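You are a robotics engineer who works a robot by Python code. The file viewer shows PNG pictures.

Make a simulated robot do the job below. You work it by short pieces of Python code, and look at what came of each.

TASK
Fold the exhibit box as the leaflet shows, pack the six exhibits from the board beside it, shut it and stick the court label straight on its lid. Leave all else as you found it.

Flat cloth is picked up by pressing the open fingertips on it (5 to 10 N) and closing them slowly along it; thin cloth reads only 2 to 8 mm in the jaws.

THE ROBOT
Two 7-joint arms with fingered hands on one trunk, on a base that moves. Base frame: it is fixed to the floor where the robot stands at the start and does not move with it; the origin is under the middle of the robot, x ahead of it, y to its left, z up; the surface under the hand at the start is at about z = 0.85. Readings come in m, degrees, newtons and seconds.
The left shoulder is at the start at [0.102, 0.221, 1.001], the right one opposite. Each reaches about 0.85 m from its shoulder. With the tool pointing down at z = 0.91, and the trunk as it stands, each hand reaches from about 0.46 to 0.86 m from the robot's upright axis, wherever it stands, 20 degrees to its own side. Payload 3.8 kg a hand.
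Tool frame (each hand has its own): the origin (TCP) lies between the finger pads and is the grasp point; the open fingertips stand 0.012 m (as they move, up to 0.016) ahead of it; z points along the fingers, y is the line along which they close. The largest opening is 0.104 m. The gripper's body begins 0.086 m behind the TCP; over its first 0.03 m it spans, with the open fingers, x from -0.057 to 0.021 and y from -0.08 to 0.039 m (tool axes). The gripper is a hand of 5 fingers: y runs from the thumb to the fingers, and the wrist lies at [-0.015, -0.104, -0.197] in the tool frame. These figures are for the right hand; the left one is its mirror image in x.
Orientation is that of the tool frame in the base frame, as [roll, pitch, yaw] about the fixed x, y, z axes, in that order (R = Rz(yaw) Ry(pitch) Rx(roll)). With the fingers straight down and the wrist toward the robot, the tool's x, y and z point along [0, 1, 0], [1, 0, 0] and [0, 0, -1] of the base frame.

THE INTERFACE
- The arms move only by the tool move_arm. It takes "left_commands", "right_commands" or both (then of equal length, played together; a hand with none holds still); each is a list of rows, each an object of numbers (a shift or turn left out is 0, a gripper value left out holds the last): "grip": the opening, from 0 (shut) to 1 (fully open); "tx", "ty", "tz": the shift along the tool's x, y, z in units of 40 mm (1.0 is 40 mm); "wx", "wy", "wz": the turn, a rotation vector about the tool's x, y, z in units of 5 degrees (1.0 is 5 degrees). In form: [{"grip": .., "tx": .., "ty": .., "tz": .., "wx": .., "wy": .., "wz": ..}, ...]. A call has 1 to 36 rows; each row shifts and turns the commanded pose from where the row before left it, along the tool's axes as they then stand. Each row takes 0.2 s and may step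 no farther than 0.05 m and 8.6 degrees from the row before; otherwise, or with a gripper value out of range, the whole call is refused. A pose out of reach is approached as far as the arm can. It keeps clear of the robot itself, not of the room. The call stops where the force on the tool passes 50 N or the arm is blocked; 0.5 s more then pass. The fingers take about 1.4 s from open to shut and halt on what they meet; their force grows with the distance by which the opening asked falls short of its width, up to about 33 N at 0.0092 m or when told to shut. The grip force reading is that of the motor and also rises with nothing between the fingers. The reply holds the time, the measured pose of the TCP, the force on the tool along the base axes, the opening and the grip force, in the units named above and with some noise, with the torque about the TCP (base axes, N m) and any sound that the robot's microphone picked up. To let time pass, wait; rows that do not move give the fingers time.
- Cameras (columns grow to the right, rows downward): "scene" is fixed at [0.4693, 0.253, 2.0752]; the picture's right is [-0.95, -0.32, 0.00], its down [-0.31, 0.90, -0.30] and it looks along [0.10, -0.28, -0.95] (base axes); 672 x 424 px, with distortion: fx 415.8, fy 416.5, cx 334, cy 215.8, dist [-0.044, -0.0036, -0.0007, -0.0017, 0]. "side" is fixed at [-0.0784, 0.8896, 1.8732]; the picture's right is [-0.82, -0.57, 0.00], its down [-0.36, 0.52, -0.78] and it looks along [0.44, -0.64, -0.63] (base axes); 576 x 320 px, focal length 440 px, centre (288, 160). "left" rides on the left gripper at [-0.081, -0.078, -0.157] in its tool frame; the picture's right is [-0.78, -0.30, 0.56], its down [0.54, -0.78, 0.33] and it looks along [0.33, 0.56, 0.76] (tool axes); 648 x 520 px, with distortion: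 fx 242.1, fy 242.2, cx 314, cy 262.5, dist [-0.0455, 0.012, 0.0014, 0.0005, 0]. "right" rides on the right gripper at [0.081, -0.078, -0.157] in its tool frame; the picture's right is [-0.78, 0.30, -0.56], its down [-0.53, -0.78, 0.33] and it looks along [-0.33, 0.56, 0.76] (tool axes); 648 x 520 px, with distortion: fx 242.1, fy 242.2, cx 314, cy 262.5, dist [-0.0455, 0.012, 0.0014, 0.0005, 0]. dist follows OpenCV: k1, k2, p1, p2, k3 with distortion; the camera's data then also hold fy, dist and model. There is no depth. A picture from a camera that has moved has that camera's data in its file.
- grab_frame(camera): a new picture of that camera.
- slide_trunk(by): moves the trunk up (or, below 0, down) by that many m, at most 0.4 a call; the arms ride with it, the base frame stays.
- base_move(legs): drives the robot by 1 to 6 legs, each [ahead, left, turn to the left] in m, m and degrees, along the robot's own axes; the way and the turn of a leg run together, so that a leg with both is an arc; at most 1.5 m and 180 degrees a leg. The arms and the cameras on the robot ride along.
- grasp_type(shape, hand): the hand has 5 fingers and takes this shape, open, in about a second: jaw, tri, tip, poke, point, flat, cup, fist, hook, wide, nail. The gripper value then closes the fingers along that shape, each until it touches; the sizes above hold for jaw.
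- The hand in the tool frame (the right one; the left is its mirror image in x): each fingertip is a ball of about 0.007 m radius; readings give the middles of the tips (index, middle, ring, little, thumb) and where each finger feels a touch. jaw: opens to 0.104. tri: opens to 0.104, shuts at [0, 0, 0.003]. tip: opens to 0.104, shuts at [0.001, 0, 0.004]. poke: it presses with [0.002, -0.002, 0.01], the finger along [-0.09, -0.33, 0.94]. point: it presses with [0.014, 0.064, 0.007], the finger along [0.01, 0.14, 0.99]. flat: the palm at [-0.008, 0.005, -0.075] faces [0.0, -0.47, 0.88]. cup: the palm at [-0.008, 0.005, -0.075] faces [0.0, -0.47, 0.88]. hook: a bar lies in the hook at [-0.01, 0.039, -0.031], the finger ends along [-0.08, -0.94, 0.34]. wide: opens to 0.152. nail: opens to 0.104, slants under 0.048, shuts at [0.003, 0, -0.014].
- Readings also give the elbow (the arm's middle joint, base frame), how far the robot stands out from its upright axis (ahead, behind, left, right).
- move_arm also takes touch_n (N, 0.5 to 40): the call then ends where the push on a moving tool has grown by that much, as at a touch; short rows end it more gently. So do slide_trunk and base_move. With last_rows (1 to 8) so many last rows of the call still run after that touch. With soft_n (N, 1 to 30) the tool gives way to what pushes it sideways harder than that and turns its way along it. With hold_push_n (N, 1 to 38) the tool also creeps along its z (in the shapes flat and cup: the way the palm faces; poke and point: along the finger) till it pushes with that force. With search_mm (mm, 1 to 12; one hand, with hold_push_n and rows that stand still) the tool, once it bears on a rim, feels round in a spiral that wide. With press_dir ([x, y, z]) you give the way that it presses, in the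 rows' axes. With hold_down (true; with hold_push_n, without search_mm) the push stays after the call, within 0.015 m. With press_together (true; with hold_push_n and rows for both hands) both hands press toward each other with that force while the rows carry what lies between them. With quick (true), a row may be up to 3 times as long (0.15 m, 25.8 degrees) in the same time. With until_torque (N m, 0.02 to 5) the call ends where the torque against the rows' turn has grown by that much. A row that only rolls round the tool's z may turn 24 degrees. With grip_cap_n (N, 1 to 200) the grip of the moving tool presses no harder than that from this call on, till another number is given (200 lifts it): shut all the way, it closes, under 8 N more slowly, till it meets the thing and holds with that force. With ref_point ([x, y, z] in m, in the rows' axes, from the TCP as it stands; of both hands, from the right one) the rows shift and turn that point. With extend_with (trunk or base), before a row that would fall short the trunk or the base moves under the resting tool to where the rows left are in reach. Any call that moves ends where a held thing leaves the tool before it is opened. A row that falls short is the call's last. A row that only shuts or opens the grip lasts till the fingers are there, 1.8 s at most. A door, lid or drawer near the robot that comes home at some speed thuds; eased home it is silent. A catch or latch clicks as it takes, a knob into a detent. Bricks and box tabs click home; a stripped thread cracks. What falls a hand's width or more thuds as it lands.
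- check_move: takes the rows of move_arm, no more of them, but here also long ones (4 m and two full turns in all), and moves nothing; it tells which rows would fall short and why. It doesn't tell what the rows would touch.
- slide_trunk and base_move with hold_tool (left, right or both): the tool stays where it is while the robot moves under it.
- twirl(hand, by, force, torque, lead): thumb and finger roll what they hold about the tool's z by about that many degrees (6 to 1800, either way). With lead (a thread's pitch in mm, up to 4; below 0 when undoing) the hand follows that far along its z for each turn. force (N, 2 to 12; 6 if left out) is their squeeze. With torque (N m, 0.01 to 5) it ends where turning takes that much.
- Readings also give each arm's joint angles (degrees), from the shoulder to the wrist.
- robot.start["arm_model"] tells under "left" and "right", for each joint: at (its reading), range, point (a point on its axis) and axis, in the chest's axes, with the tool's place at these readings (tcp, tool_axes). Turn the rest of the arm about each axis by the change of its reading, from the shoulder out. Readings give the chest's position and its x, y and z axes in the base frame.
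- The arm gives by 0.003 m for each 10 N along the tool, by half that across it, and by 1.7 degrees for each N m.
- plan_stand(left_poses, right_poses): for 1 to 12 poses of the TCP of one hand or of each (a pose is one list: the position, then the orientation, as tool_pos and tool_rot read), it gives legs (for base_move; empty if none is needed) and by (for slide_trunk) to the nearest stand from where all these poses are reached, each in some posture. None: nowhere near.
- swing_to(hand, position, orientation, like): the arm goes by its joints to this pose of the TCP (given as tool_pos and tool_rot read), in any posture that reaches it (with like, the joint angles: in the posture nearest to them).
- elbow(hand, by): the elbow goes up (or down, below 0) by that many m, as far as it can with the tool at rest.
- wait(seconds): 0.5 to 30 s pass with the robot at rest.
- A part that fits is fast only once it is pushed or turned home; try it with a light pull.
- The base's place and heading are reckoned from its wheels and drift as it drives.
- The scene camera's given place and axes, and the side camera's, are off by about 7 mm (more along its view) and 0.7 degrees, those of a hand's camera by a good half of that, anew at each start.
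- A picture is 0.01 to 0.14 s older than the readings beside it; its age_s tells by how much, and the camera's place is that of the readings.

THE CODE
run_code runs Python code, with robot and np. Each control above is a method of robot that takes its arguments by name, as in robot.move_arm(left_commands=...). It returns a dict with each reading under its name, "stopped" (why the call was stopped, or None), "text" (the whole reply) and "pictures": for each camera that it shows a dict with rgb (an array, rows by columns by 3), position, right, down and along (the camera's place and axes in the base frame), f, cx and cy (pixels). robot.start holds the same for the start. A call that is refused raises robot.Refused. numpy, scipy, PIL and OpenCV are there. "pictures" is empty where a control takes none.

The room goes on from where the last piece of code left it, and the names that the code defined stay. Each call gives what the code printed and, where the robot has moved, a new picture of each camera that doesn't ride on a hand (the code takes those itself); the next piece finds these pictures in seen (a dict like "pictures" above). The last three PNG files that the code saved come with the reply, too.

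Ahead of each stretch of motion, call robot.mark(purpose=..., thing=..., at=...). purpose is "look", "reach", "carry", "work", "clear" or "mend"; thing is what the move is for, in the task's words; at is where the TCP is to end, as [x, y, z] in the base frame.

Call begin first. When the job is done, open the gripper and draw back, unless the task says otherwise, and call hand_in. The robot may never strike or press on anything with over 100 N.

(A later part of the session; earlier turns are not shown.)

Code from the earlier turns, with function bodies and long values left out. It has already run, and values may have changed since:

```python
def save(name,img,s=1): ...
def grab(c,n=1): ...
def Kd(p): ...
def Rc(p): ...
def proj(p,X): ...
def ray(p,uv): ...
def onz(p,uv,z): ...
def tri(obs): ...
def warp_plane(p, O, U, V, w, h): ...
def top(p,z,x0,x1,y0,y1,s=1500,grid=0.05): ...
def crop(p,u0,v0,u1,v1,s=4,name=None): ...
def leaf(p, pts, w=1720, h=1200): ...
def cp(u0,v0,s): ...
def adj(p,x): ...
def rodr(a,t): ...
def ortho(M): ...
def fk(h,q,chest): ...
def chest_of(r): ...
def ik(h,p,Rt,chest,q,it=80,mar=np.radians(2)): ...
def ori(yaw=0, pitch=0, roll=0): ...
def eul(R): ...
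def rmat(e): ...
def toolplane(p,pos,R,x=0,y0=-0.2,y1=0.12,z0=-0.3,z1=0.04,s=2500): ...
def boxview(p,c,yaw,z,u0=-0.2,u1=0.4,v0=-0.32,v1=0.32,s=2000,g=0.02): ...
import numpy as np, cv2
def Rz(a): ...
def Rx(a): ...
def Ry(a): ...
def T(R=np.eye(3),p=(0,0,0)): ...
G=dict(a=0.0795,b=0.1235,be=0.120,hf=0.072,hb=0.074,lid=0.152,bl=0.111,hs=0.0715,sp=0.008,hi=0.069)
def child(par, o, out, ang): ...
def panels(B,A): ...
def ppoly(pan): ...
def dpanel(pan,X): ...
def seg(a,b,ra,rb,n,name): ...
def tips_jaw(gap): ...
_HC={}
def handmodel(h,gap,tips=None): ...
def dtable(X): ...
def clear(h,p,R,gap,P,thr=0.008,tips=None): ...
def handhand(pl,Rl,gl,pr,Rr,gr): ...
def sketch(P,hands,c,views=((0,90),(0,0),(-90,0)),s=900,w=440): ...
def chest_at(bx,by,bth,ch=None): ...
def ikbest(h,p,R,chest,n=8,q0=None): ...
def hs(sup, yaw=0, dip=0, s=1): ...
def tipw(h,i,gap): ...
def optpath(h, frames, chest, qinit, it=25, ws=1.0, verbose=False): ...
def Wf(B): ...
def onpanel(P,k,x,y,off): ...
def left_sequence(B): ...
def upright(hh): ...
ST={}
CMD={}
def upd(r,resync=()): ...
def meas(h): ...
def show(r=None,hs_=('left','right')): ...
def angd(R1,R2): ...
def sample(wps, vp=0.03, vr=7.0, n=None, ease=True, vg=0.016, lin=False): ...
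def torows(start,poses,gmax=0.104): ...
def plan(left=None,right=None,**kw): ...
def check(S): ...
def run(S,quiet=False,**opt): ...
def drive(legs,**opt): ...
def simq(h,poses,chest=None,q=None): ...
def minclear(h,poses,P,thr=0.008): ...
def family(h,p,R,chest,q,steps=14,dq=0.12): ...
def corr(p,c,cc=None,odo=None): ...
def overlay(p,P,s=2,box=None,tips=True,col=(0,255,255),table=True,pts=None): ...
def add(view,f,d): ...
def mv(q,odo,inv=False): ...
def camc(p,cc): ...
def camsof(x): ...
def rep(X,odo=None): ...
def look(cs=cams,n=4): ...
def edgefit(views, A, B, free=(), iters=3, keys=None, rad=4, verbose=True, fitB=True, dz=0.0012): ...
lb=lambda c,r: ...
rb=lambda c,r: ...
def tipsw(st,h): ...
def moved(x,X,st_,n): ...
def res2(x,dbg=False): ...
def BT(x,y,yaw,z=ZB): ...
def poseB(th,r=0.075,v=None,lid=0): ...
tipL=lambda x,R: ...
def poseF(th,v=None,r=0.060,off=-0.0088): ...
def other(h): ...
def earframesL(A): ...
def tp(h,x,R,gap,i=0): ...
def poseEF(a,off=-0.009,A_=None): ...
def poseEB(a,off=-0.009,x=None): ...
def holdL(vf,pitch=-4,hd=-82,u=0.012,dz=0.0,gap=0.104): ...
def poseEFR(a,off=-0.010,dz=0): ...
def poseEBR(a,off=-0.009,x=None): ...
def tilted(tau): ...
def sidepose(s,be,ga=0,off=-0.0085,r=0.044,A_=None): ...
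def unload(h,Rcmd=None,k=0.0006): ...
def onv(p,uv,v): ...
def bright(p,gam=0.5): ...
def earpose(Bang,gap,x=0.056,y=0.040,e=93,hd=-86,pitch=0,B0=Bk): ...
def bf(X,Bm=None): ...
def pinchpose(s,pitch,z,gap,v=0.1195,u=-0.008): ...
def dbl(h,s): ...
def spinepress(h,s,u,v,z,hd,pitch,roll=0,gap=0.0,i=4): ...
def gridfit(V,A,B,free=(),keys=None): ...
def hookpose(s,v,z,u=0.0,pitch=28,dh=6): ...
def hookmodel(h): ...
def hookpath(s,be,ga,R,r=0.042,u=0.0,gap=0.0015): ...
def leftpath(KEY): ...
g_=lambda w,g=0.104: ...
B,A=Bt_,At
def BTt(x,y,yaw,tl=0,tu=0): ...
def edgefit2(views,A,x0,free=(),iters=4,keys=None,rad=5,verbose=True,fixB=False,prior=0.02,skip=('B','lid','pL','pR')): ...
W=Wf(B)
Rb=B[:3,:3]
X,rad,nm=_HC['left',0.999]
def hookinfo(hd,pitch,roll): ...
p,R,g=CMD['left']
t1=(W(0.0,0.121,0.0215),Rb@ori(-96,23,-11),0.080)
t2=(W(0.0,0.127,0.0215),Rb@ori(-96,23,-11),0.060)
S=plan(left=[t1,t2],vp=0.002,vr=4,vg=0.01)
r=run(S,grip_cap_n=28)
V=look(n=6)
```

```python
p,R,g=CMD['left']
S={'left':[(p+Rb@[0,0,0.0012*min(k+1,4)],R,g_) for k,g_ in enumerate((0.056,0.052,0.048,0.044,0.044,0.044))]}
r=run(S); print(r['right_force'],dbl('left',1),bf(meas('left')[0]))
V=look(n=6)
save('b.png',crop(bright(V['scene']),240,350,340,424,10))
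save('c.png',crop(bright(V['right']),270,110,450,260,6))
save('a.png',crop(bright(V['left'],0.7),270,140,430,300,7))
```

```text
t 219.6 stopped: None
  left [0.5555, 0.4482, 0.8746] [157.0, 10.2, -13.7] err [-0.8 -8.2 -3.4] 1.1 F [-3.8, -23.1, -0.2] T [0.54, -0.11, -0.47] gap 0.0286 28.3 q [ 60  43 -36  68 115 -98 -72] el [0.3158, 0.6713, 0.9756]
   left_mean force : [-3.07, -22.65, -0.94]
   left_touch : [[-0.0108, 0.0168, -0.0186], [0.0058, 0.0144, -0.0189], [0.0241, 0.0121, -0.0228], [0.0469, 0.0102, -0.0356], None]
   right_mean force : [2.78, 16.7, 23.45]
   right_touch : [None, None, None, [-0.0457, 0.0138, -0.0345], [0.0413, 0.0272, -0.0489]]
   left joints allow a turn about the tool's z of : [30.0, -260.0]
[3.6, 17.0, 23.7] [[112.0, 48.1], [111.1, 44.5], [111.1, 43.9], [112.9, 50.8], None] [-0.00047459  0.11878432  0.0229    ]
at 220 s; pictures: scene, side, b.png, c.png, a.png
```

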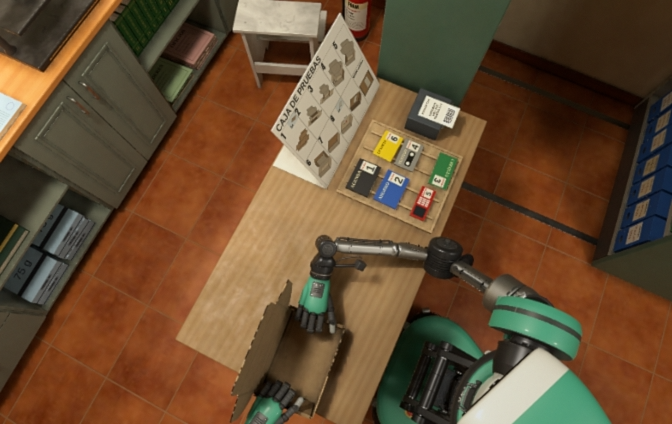

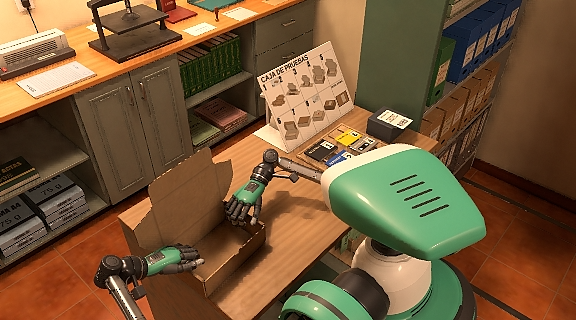

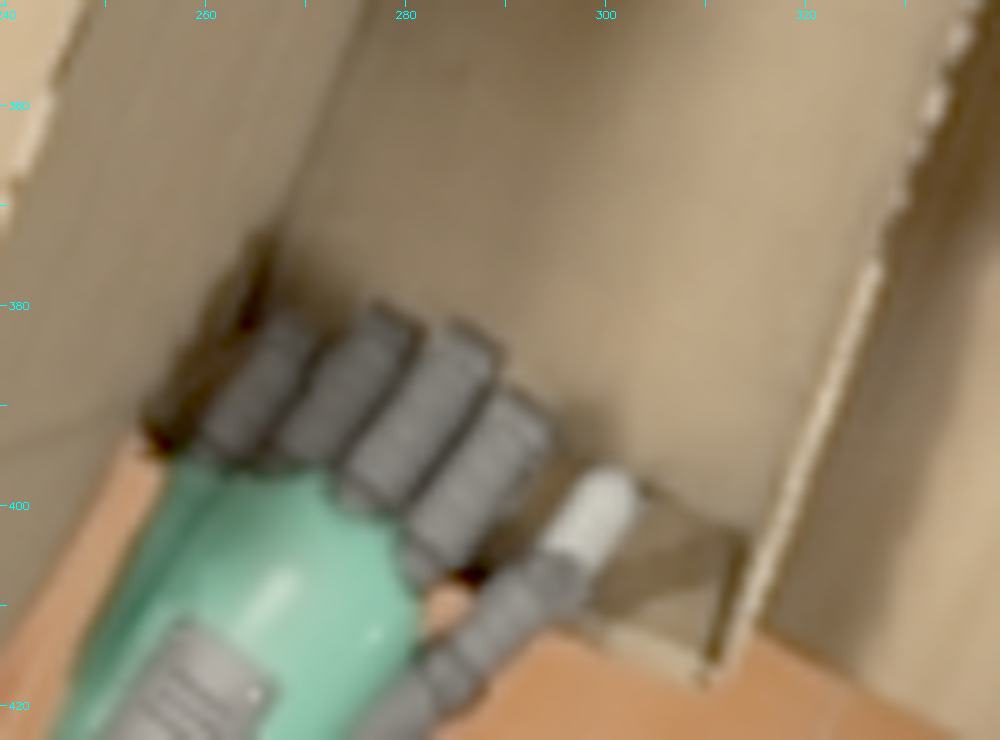

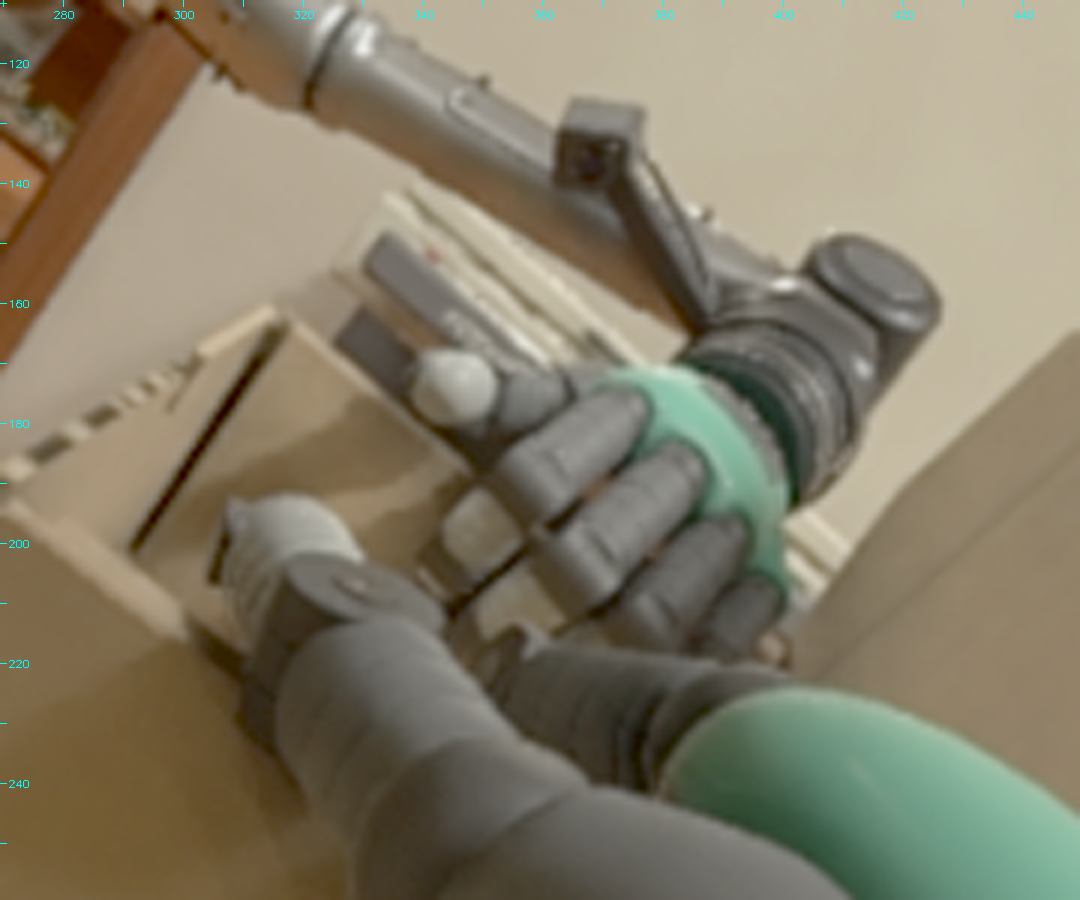

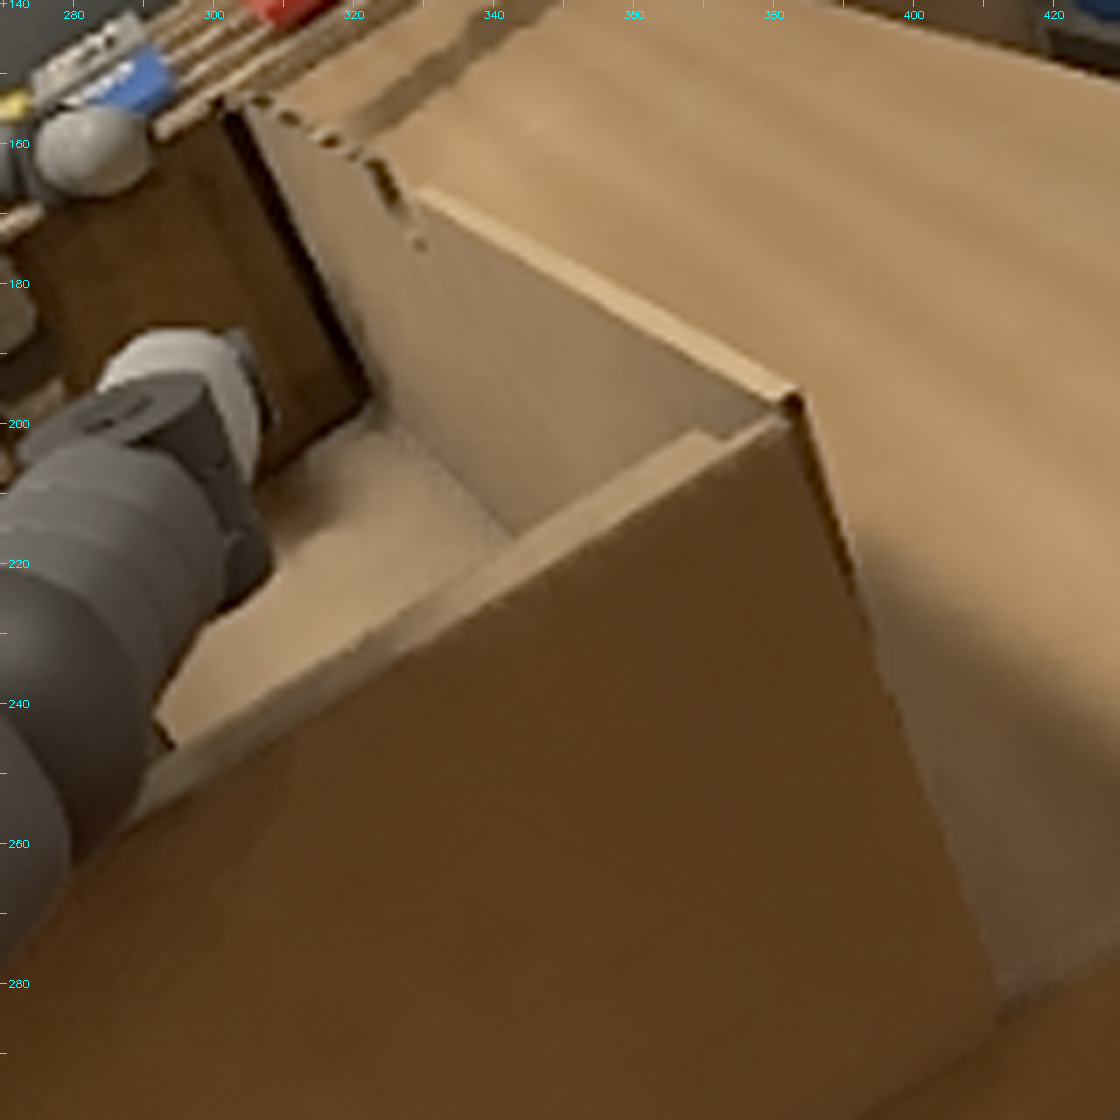

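```python
p,R,g=CMD['left']
wps=[(W(0.0,0.114,0.027),Rb@ori(-95,23,-9),0.104),(W(-0.003,0.104,0.055),Rb@ori(-92,18,-4),0.104),(W(-0.006,0.108,0.105),Rb@ori(-90,10,0),0.104)]
S=plan(left=wps,vp=0.018,vr=5,vg=0.02); check(S)
robot.mark(purpose='mend',thing='left inner flap of the exhibit box',at=[float(x) for x in wps[-1][0]])
r=run(S); print(r['right_force'])
if r['stopped']:
    r=run(plan(left=wps[1:],vp=0.018,vr=5,vg=0.02))
r=robot.grasp_type(shape='jaw',hand='left'); ST.clear(); upd(r,('left',)); CMD['left'][2]=0.104; show(r)
V=look(n=6)
A2=dict(A); A2.update(sL=87,iL=145,eBL=90,eFL=90,B=87,F=89)
xb,At=edgefit2(list(V.values()),A2,[0.552,0.333,-2.8,0.0],free=('B','F','sL','iL'),rad=6,iters=5)
save('a.png',overlay(bright(V['left'],0.7),panels(BTt(*xb),At),3,(150,100,530,450)))
save('c.png',overlay(bright(V['right']),panels(BTt(*xb),At),6,(270,110,450,260)))
```

```text
check 9 rows: every row is in reach
left fingertips at the last pose, as now bent (base frame): [[0.543, 0.42, 0.983], [0.561, 0.421, 0.98], [0.578, 0.424, 0.985], [0.595, 0.428, 0.996], [0.509, 0.395, 1.006]]
t 222.0 stopped: None
  left [0.5506, 0.4389, 0.9551] [170.1, -0.1, -2.1] err [ 1.1  1.2 -1.6] 0.3 F [-0.1, -0.1, 0.7] T [-0.01, 0.04, 0.0] gap 0.0402 0.1 q [ 64  52 -34  93 107 -87 -53] el [0.3017, 0.7064, 1.0111]
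   right_touch : [None, None, None, None, [0.0416, 0.0282, -0.0478]]
   left joints allow a turn about the tool's z of : [120.0, -230.0]
[-2.3, 1.9, 23.1]
t 222.9 stopped: None
  left [0.5512, 0.4391, 0.9547] [170.2, -0.1, -2.2] err [0. 0. 0.] 0.0 F [0.9, -0.1, -0.1] T [-0.03, -0.02, -0.01] gap 0.0962 0.0 q [ 63  52 -34  93 107 -87 -53] el [0.2983, 0.709, 1.0095]
  right [0.5483, 0.2114, 0.8698] [151.4, -1.2, -174.6] err [ 3.2 -1.   8.2] 0.5 F [1.1, 0.4, 23.1] T [-0.11, 0.98, -0.04] gap 0.0362 0.0 q [ 60  22 -37  70 106 -86 -73] el [0.2628, -0.0504, 0.9396]
   right_touch : [None, None, None, None, [0.0434, 0.028, -0.0482]]
fit [0.5568, 0.3316, -5.2212, 4.0548] {'B': 86.6, 'F': 88.0, 'sL': 82.1, 'iL': 150.9} n 600 med 0.84
at 224 s; pictures: scene, side, a.png, c.png
```

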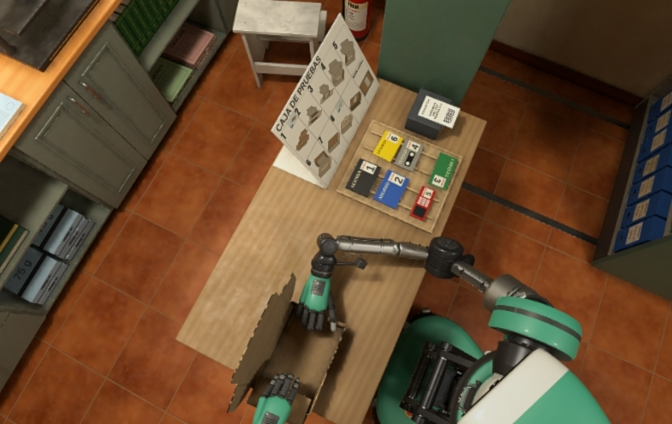

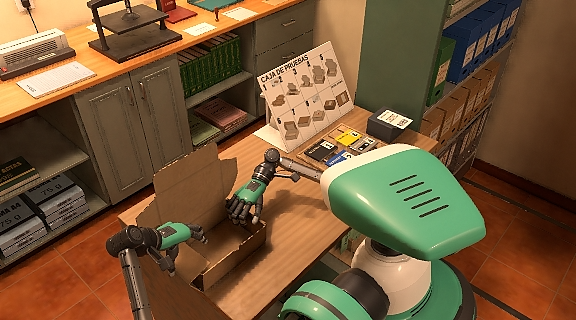

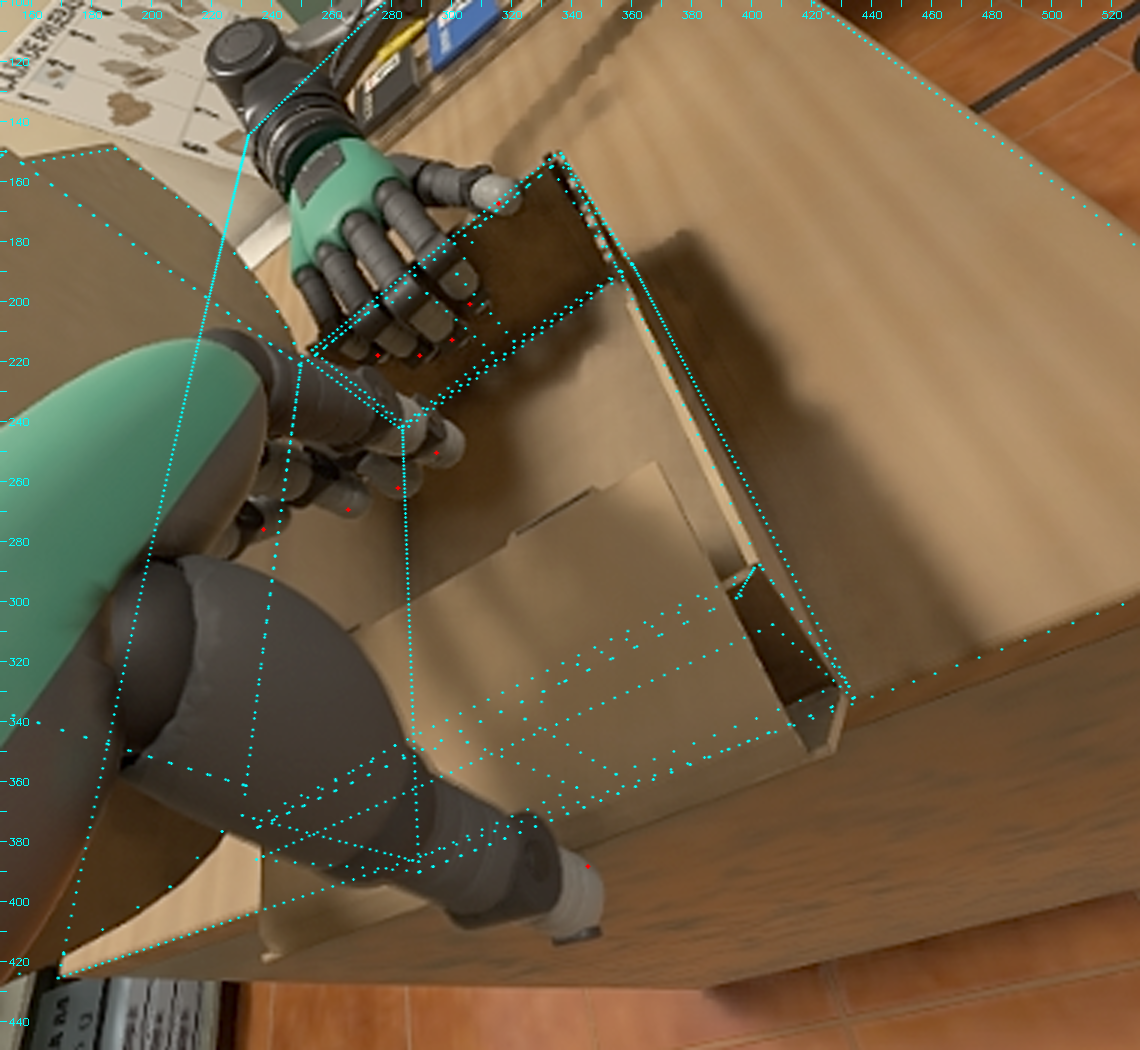

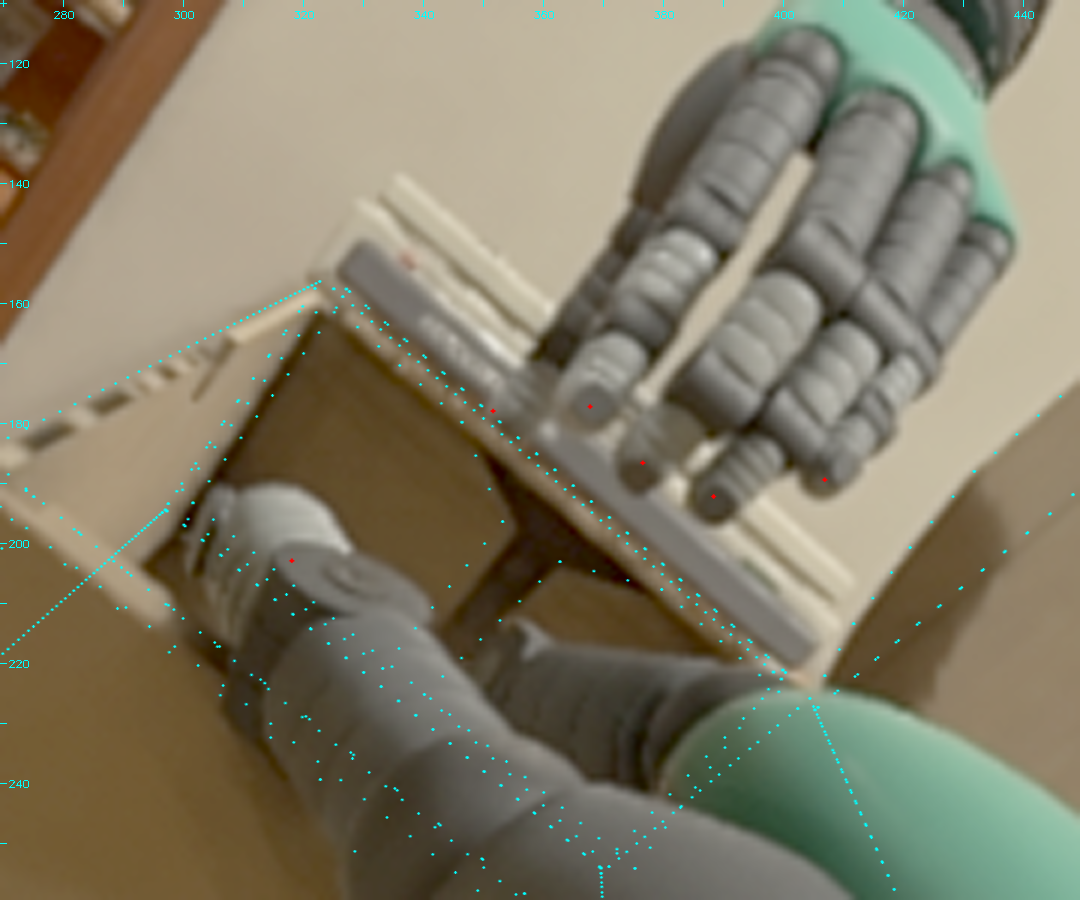

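```python
res=[]
for sL,iL in ((62,112),(55,120),(68,105)):
    A2.update(sL=sL,iL=iL,eBL=85,eFL=85)
    res.append(edgefit2(list(V.values()),A2,[0.5568,0.3316,-5.2,3.0],free=('B','F','sL','iL','eFL','eBL'),rad=8,iters=6))
xb,At=res[0]
save('a.png',overlay(bright(V['left'],0.7),panels(BTt(*xb),At),3,(150,100,530,450)))
save('c.png',overlay(bright(V['right']),panels(BTt(*xb),At),4,(180,100,480,400)))
save('b.png',overlay(bright(V['side']),panels(BTt(*xb),At),5,(100,130,300,320)))
```

```text
fit [0.5578, 0.3302, -5.1628, 3.8544] {'B': 86.9, 'F': 87.1, 'sL': 64.4, 'iL': 111.7, 'eFL': 75.4, 'eBL': -304.8} n 661 med 0.76
fit [0.5578, 0.3304, -5.1819, 3.8422] {'B': 86.9, 'F': 87.1, 'sL': 64.7, 'iL': 111.6, 'eFL': 76.0, 'eBL': 64.5} n 655 med 0.75
fit [0.5577, 0.3305, -5.2872, 3.859] {'B': 86.9, 'F': 89.0, 'sL': 64.8, 'iL': 111.5, 'eFL': 78.2, 'eBL': -400.4} n 685 med 0.79
at 224 s; pictures: a.png, c.png, b.png
```

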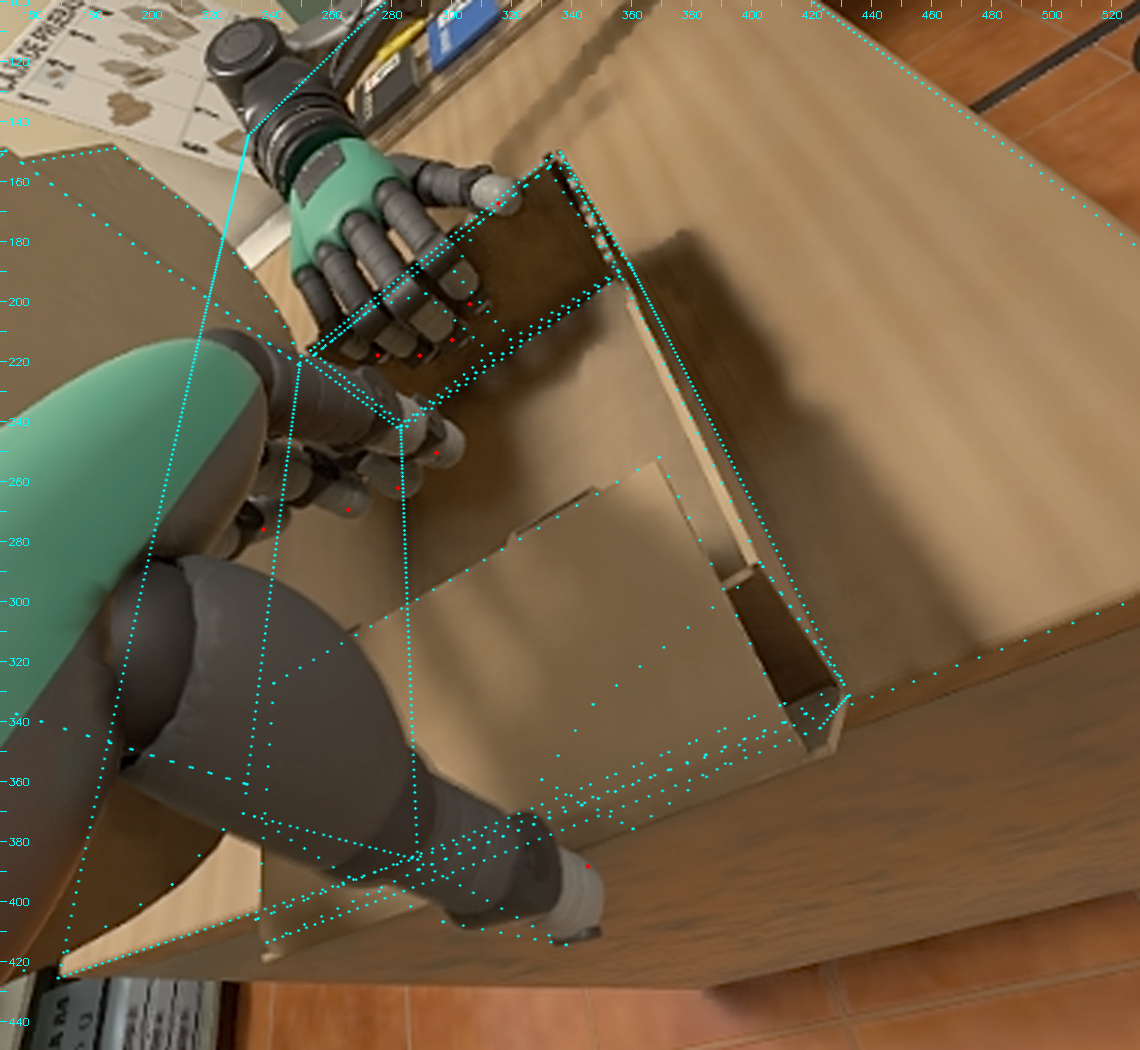

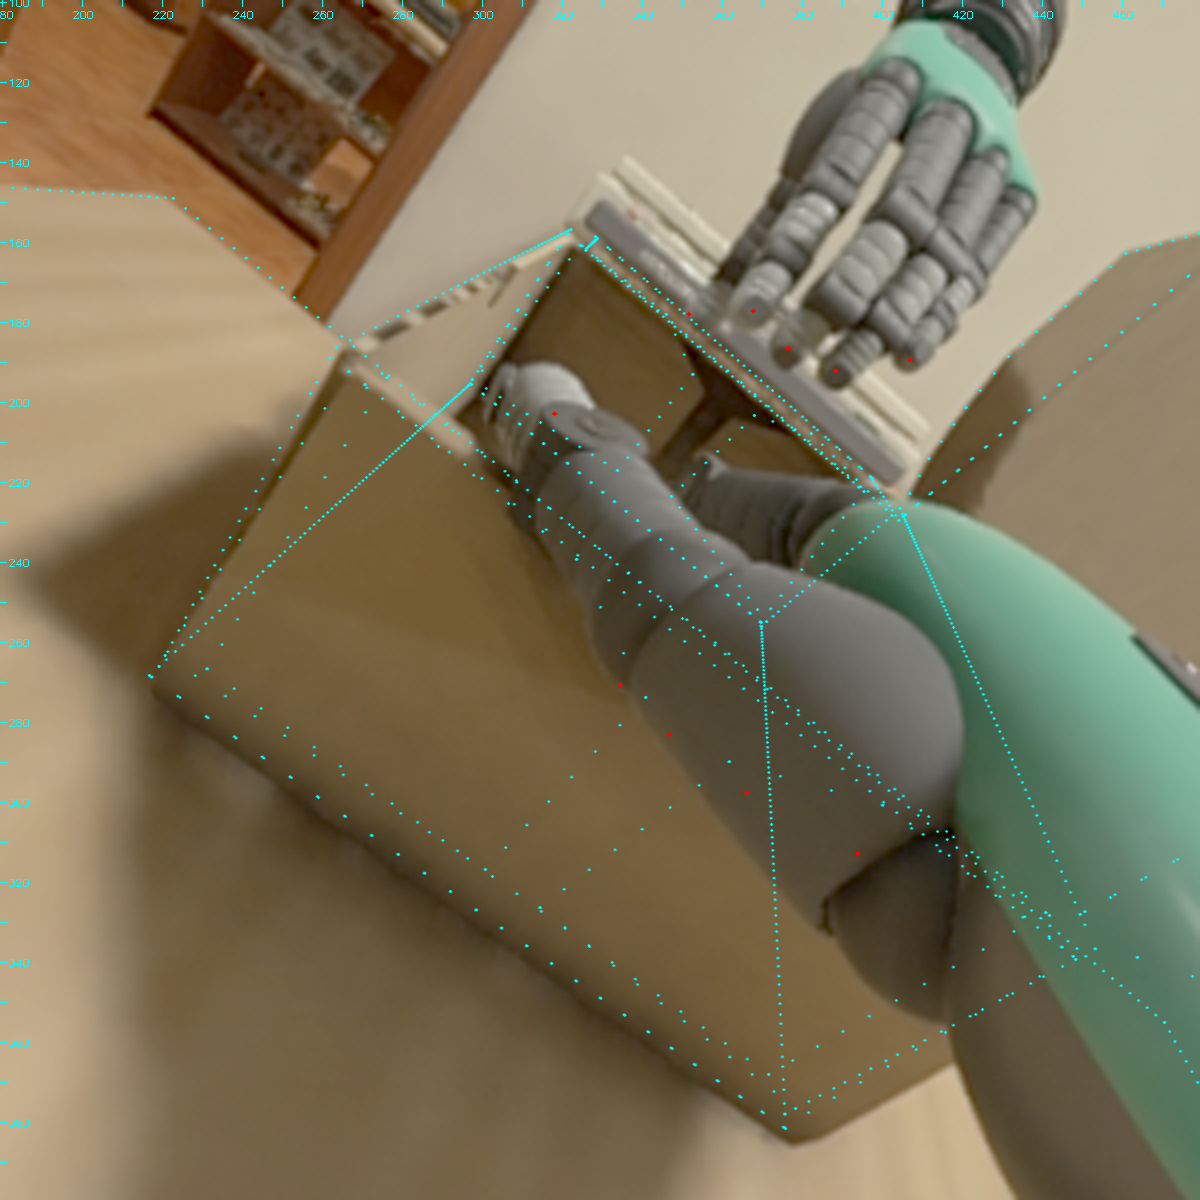

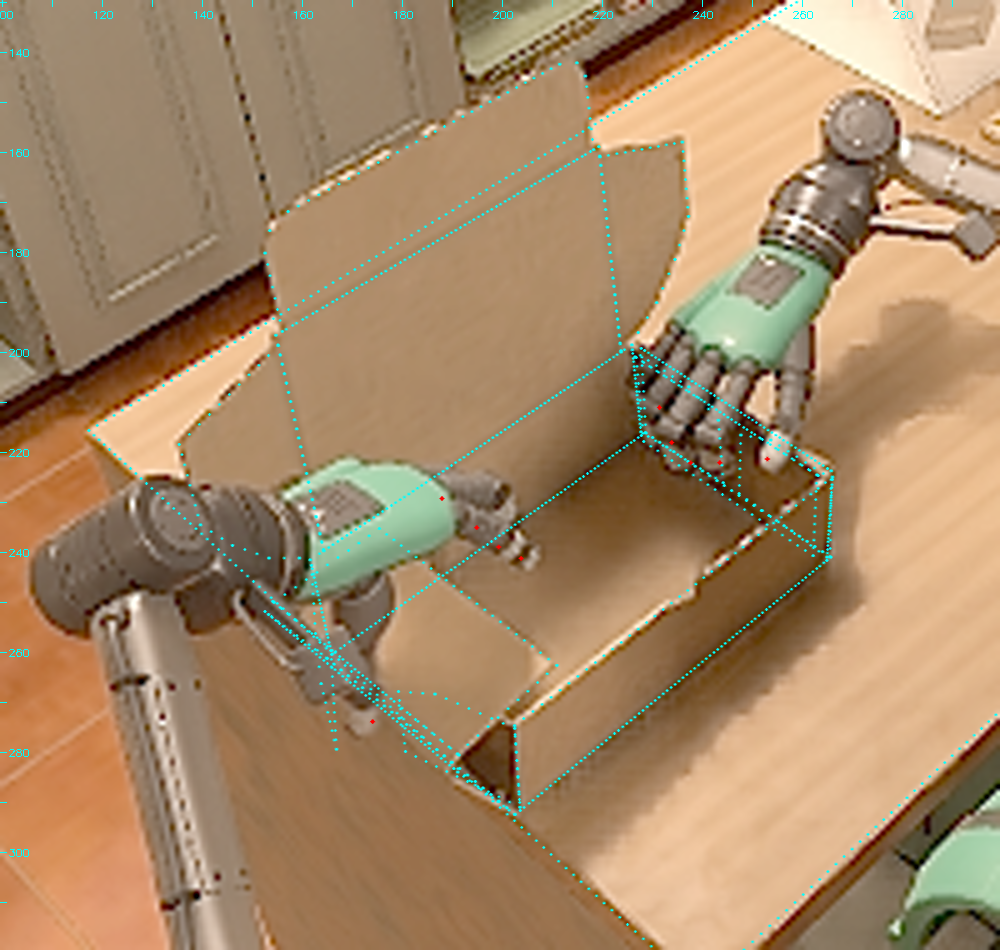

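```python
B=BT(0.5578,0.3303,-5.2,0.8517); W=Wf(B); Rb=B[:3,:3]
R16=Rb@ori(-90,16)
w0=tp('left',W(-0.008,0.182,0.068),R16,0.104,4); w1=tp('left',W(-0.008,0.154,0.061),R16,0.076,4)
wps=[w0,w1]+[sidepose(1,90,ga) for ga in (110,122,135,150,163)]
print(minclear('left',plan(left=[w0],vp=0.008)['left'],panels(BTt(*xb),dict(At,eBL=80)),0.01))
print(clear('left',*w1,panels(BTt(0.5578,0.3303,-5.2,3),dict(At,eBL=85,sL=76)),0.01))
S=plan(left=wps,vp=0.009,vr=6,vg=0.009); check(S)
robot.mark(purpose='work',thing='left inner flap of the exhibit box',at=[float(x) for x in sidepose(1,90,178)[0]])
r=run(S,touch_n=14,grip_cap_n=30); print(r['right_force'],dbl('left',1),bf(meas('left')[0]))
V=look(n=6)
save('b.png',crop(bright(V['scene']),240,350,340,424,10))
save('c.png',crop(bright(V['right']),270,110,450,260,6))
save('a.png',crop(bright(V['left'],0.7),230,160,450,380,5))
```

```text
[(4.6, 4, 'iL', 'middle_tip'), (5.1, 4, 'iL', 'index_tip'), (7.7, 4, 'iL', 'ring_tip'), (8.7, 4, 'iL', 'index'), (8.7, 4, 'iL', 'middle')]
[(-0.3, 'iL', 'middle_tip'), (0.3, 'iL', 'index_tip'), (3.7, 'iL', 'ring_tip'), (6.4, 'iL', 'middle'), (6.6, 'iL', 'index')]
check 14 rows: every row is in reach
left fingertips at the last pose, as now bent (base frame): [[0.548, 0.386, 0.89], [0.565, 0.384, 0.89], [0.581, 0.381, 0.893], [0.597, 0.385, 0.91], [0.565, 0.503, 0.886]]
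t 229.4 stopped: stopped in row 13 (left hand): the force on the tool changed by as much as was asked; the commanded pose now lies on the row's line, as far along as the tool got
  left [0.5609, 0.4392, 0.9067] [170.3, -1.1, -5.6] err [0. 0. 0.] 0.0 F [0.0, 1.5, 0.5] T [0.01, -0.27, -0.19] gap 0.065 29.4 q [ 60  50 -35  89 105 -87 -61] el [0.2989, 0.6999, 0.9919]
   left_touch : [[-0.0074, 0.0328, -0.0064], [0.0106, 0.0333, -0.0059], [0.0276, 0.0337, -0.006], [0.0428, 0.0329, -0.0094], [-0.0011, -0.037, -0.0198]]
   right_touch : [None, None, None, None, [0.0455, 0.0307, -0.0408]]
   left joints allow a turn about the tool's z of : [120.0, -220.0]
   stopped in row 13 (left hand) : the force on the tool changed by as much as was asked; the commanded pose now lies on the row's line, as far along as the tool got
[-0.8, 2.8, 11.3] [[77.5, 66.7], [76.8, 66.6], [76.3, 67.1], [77.6, 70.6], [148.5, 68.3]] [-0.00678265  0.10873277  0.055     ]
at 230 s; pictures: scene, side, b.png, c.png, a.png
```

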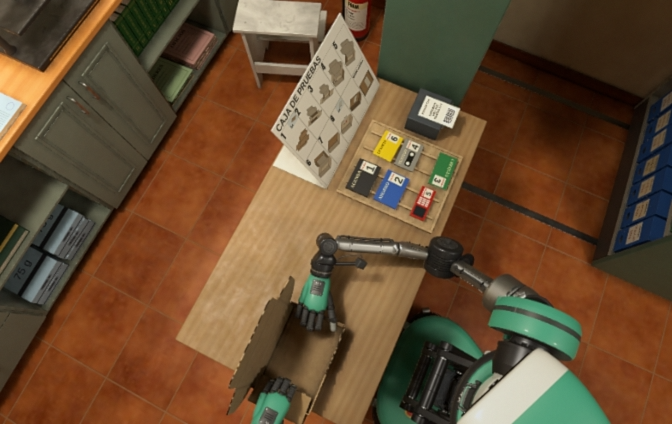

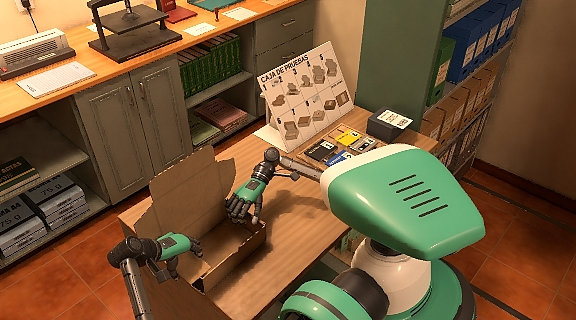

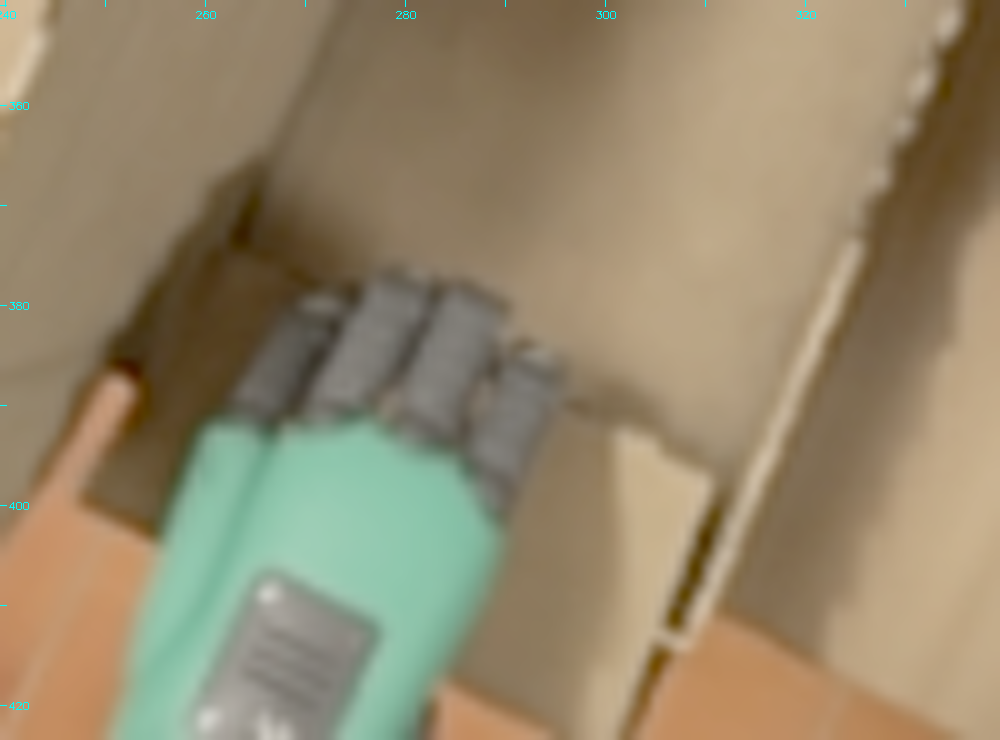

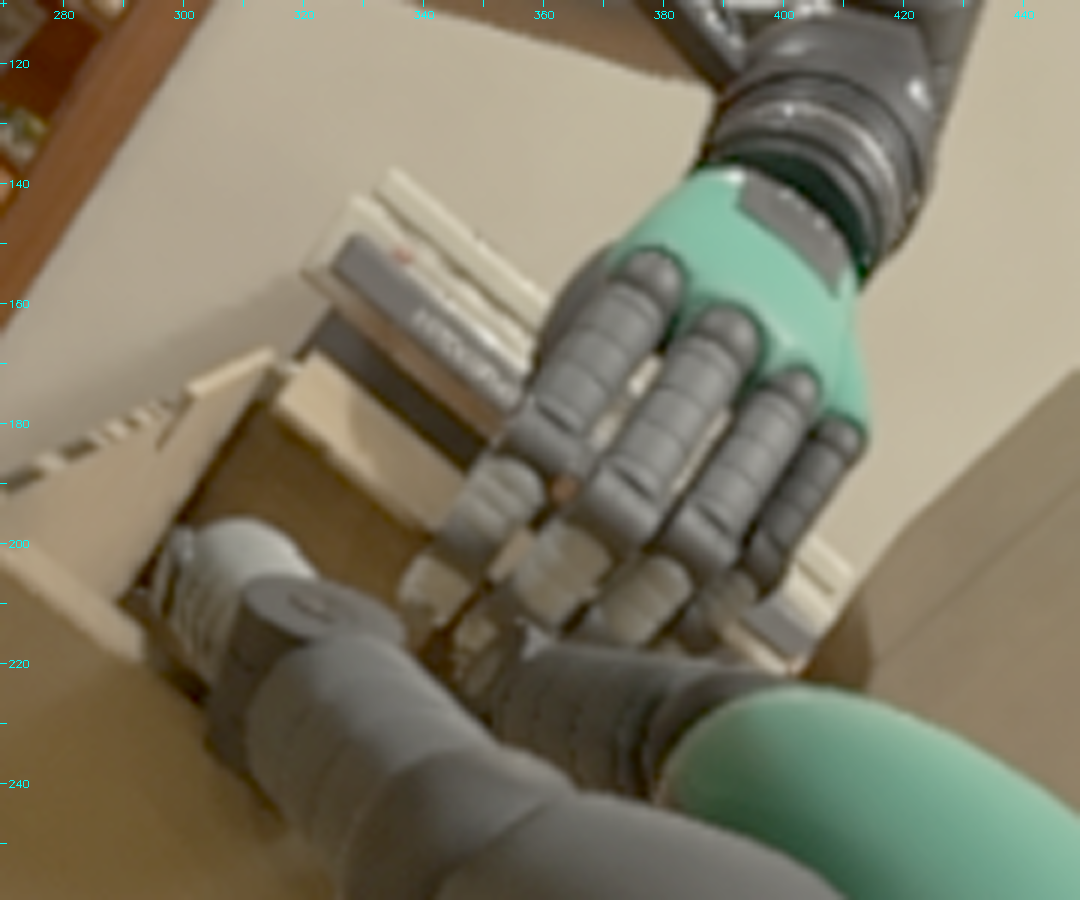

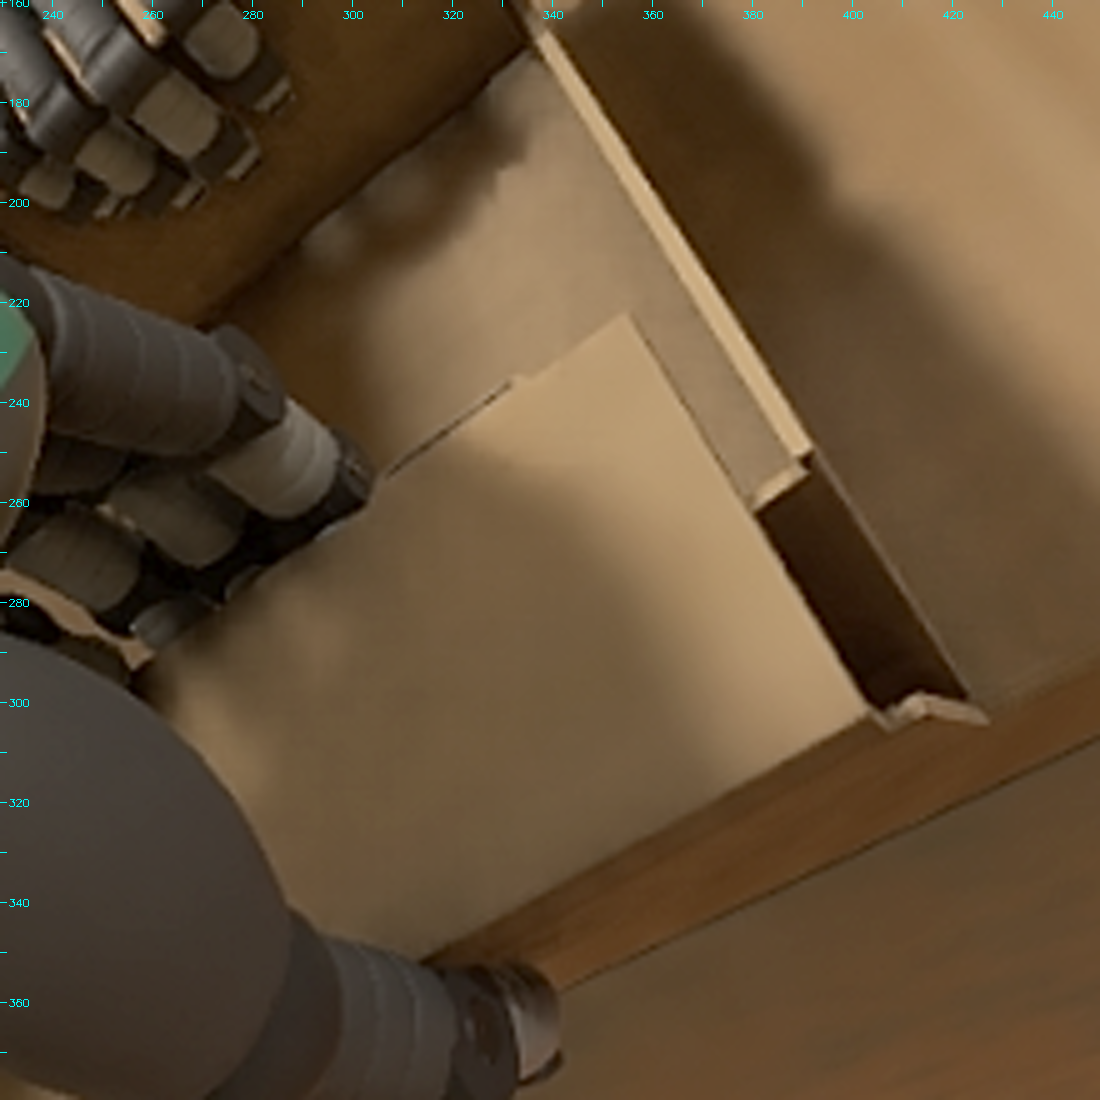

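```python
_panels0=panels
def panels(B,A):
    P=_panels0(B,A); g=G
    for nm in 'LR':
        if 'h'+nm in A:
            S2=child(P['s'+nm][0],(g['hs'],0),0,A['h'+nm]); P['p'+nm]=(S2,P['p'+nm][1])
            P['i'+nm]=(child(S2,(g['sp'],0),0,A['i'+nm]-A['h'+nm]),P['i'+nm][1])
    return P
V=look(n=10)
res=[]
for sL,iL,hL in ((73,112,10),(78,115,0),(70,118,30)):
    A2=dict(A); A2.update(sL=sL,iL=iL,hL=hL,eBL=85,eFL=85,B=87,F=88)
    res.append(edgefit2(list(V.values()),A2,[0.5578,0.3303,-5.2,1.0],free=('B','F','sL','iL','hL'),rad=8,iters=6,prior=0.05))
xb,At=res[0]
save('a.png',overlay(bright(V['left'],0.7),panels(BTt(*xb),At),5,(230,160,450,380)))
save('c.png',overlay(bright(V['right']),panels(BTt(*xb),At),4,(180,100,480,400)))
save('b.png',overlay(bright(V['side']),panels(BTt(*xb),At),5,(100,130,300,320)))
print(dbl('right',-1),bf(meas('right')[0]))
```

```text
fit [0.559, 0.3264, -5.1439, -0.0169] {'B': 86.9, 'F': 87.1, 'sL': 68.8, 'iL': 108.3, 'hL': 19.2} n 617 med 0.61
fit [0.5592, 0.3267, -5.1925, 0.062] {'B': 86.9, 'F': 86.9, 'sL': 72.7, 'iL': 114.4, 'hL': 0.8} n 600 med 0.54
fit [0.5593, 0.3265, -5.1645, 0.0502] {'B': 86.9, 'F': 86.8, 'sL': 68.8, 'iL': 117.0, 'hL': 36.0} n 613 med 0.53
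[None, None, None, None, [119.1, 74.4]] [ 0.00006587 -0.11878289  0.0224    ]
at 230 s; pictures: a.png, c.png, b.png
```

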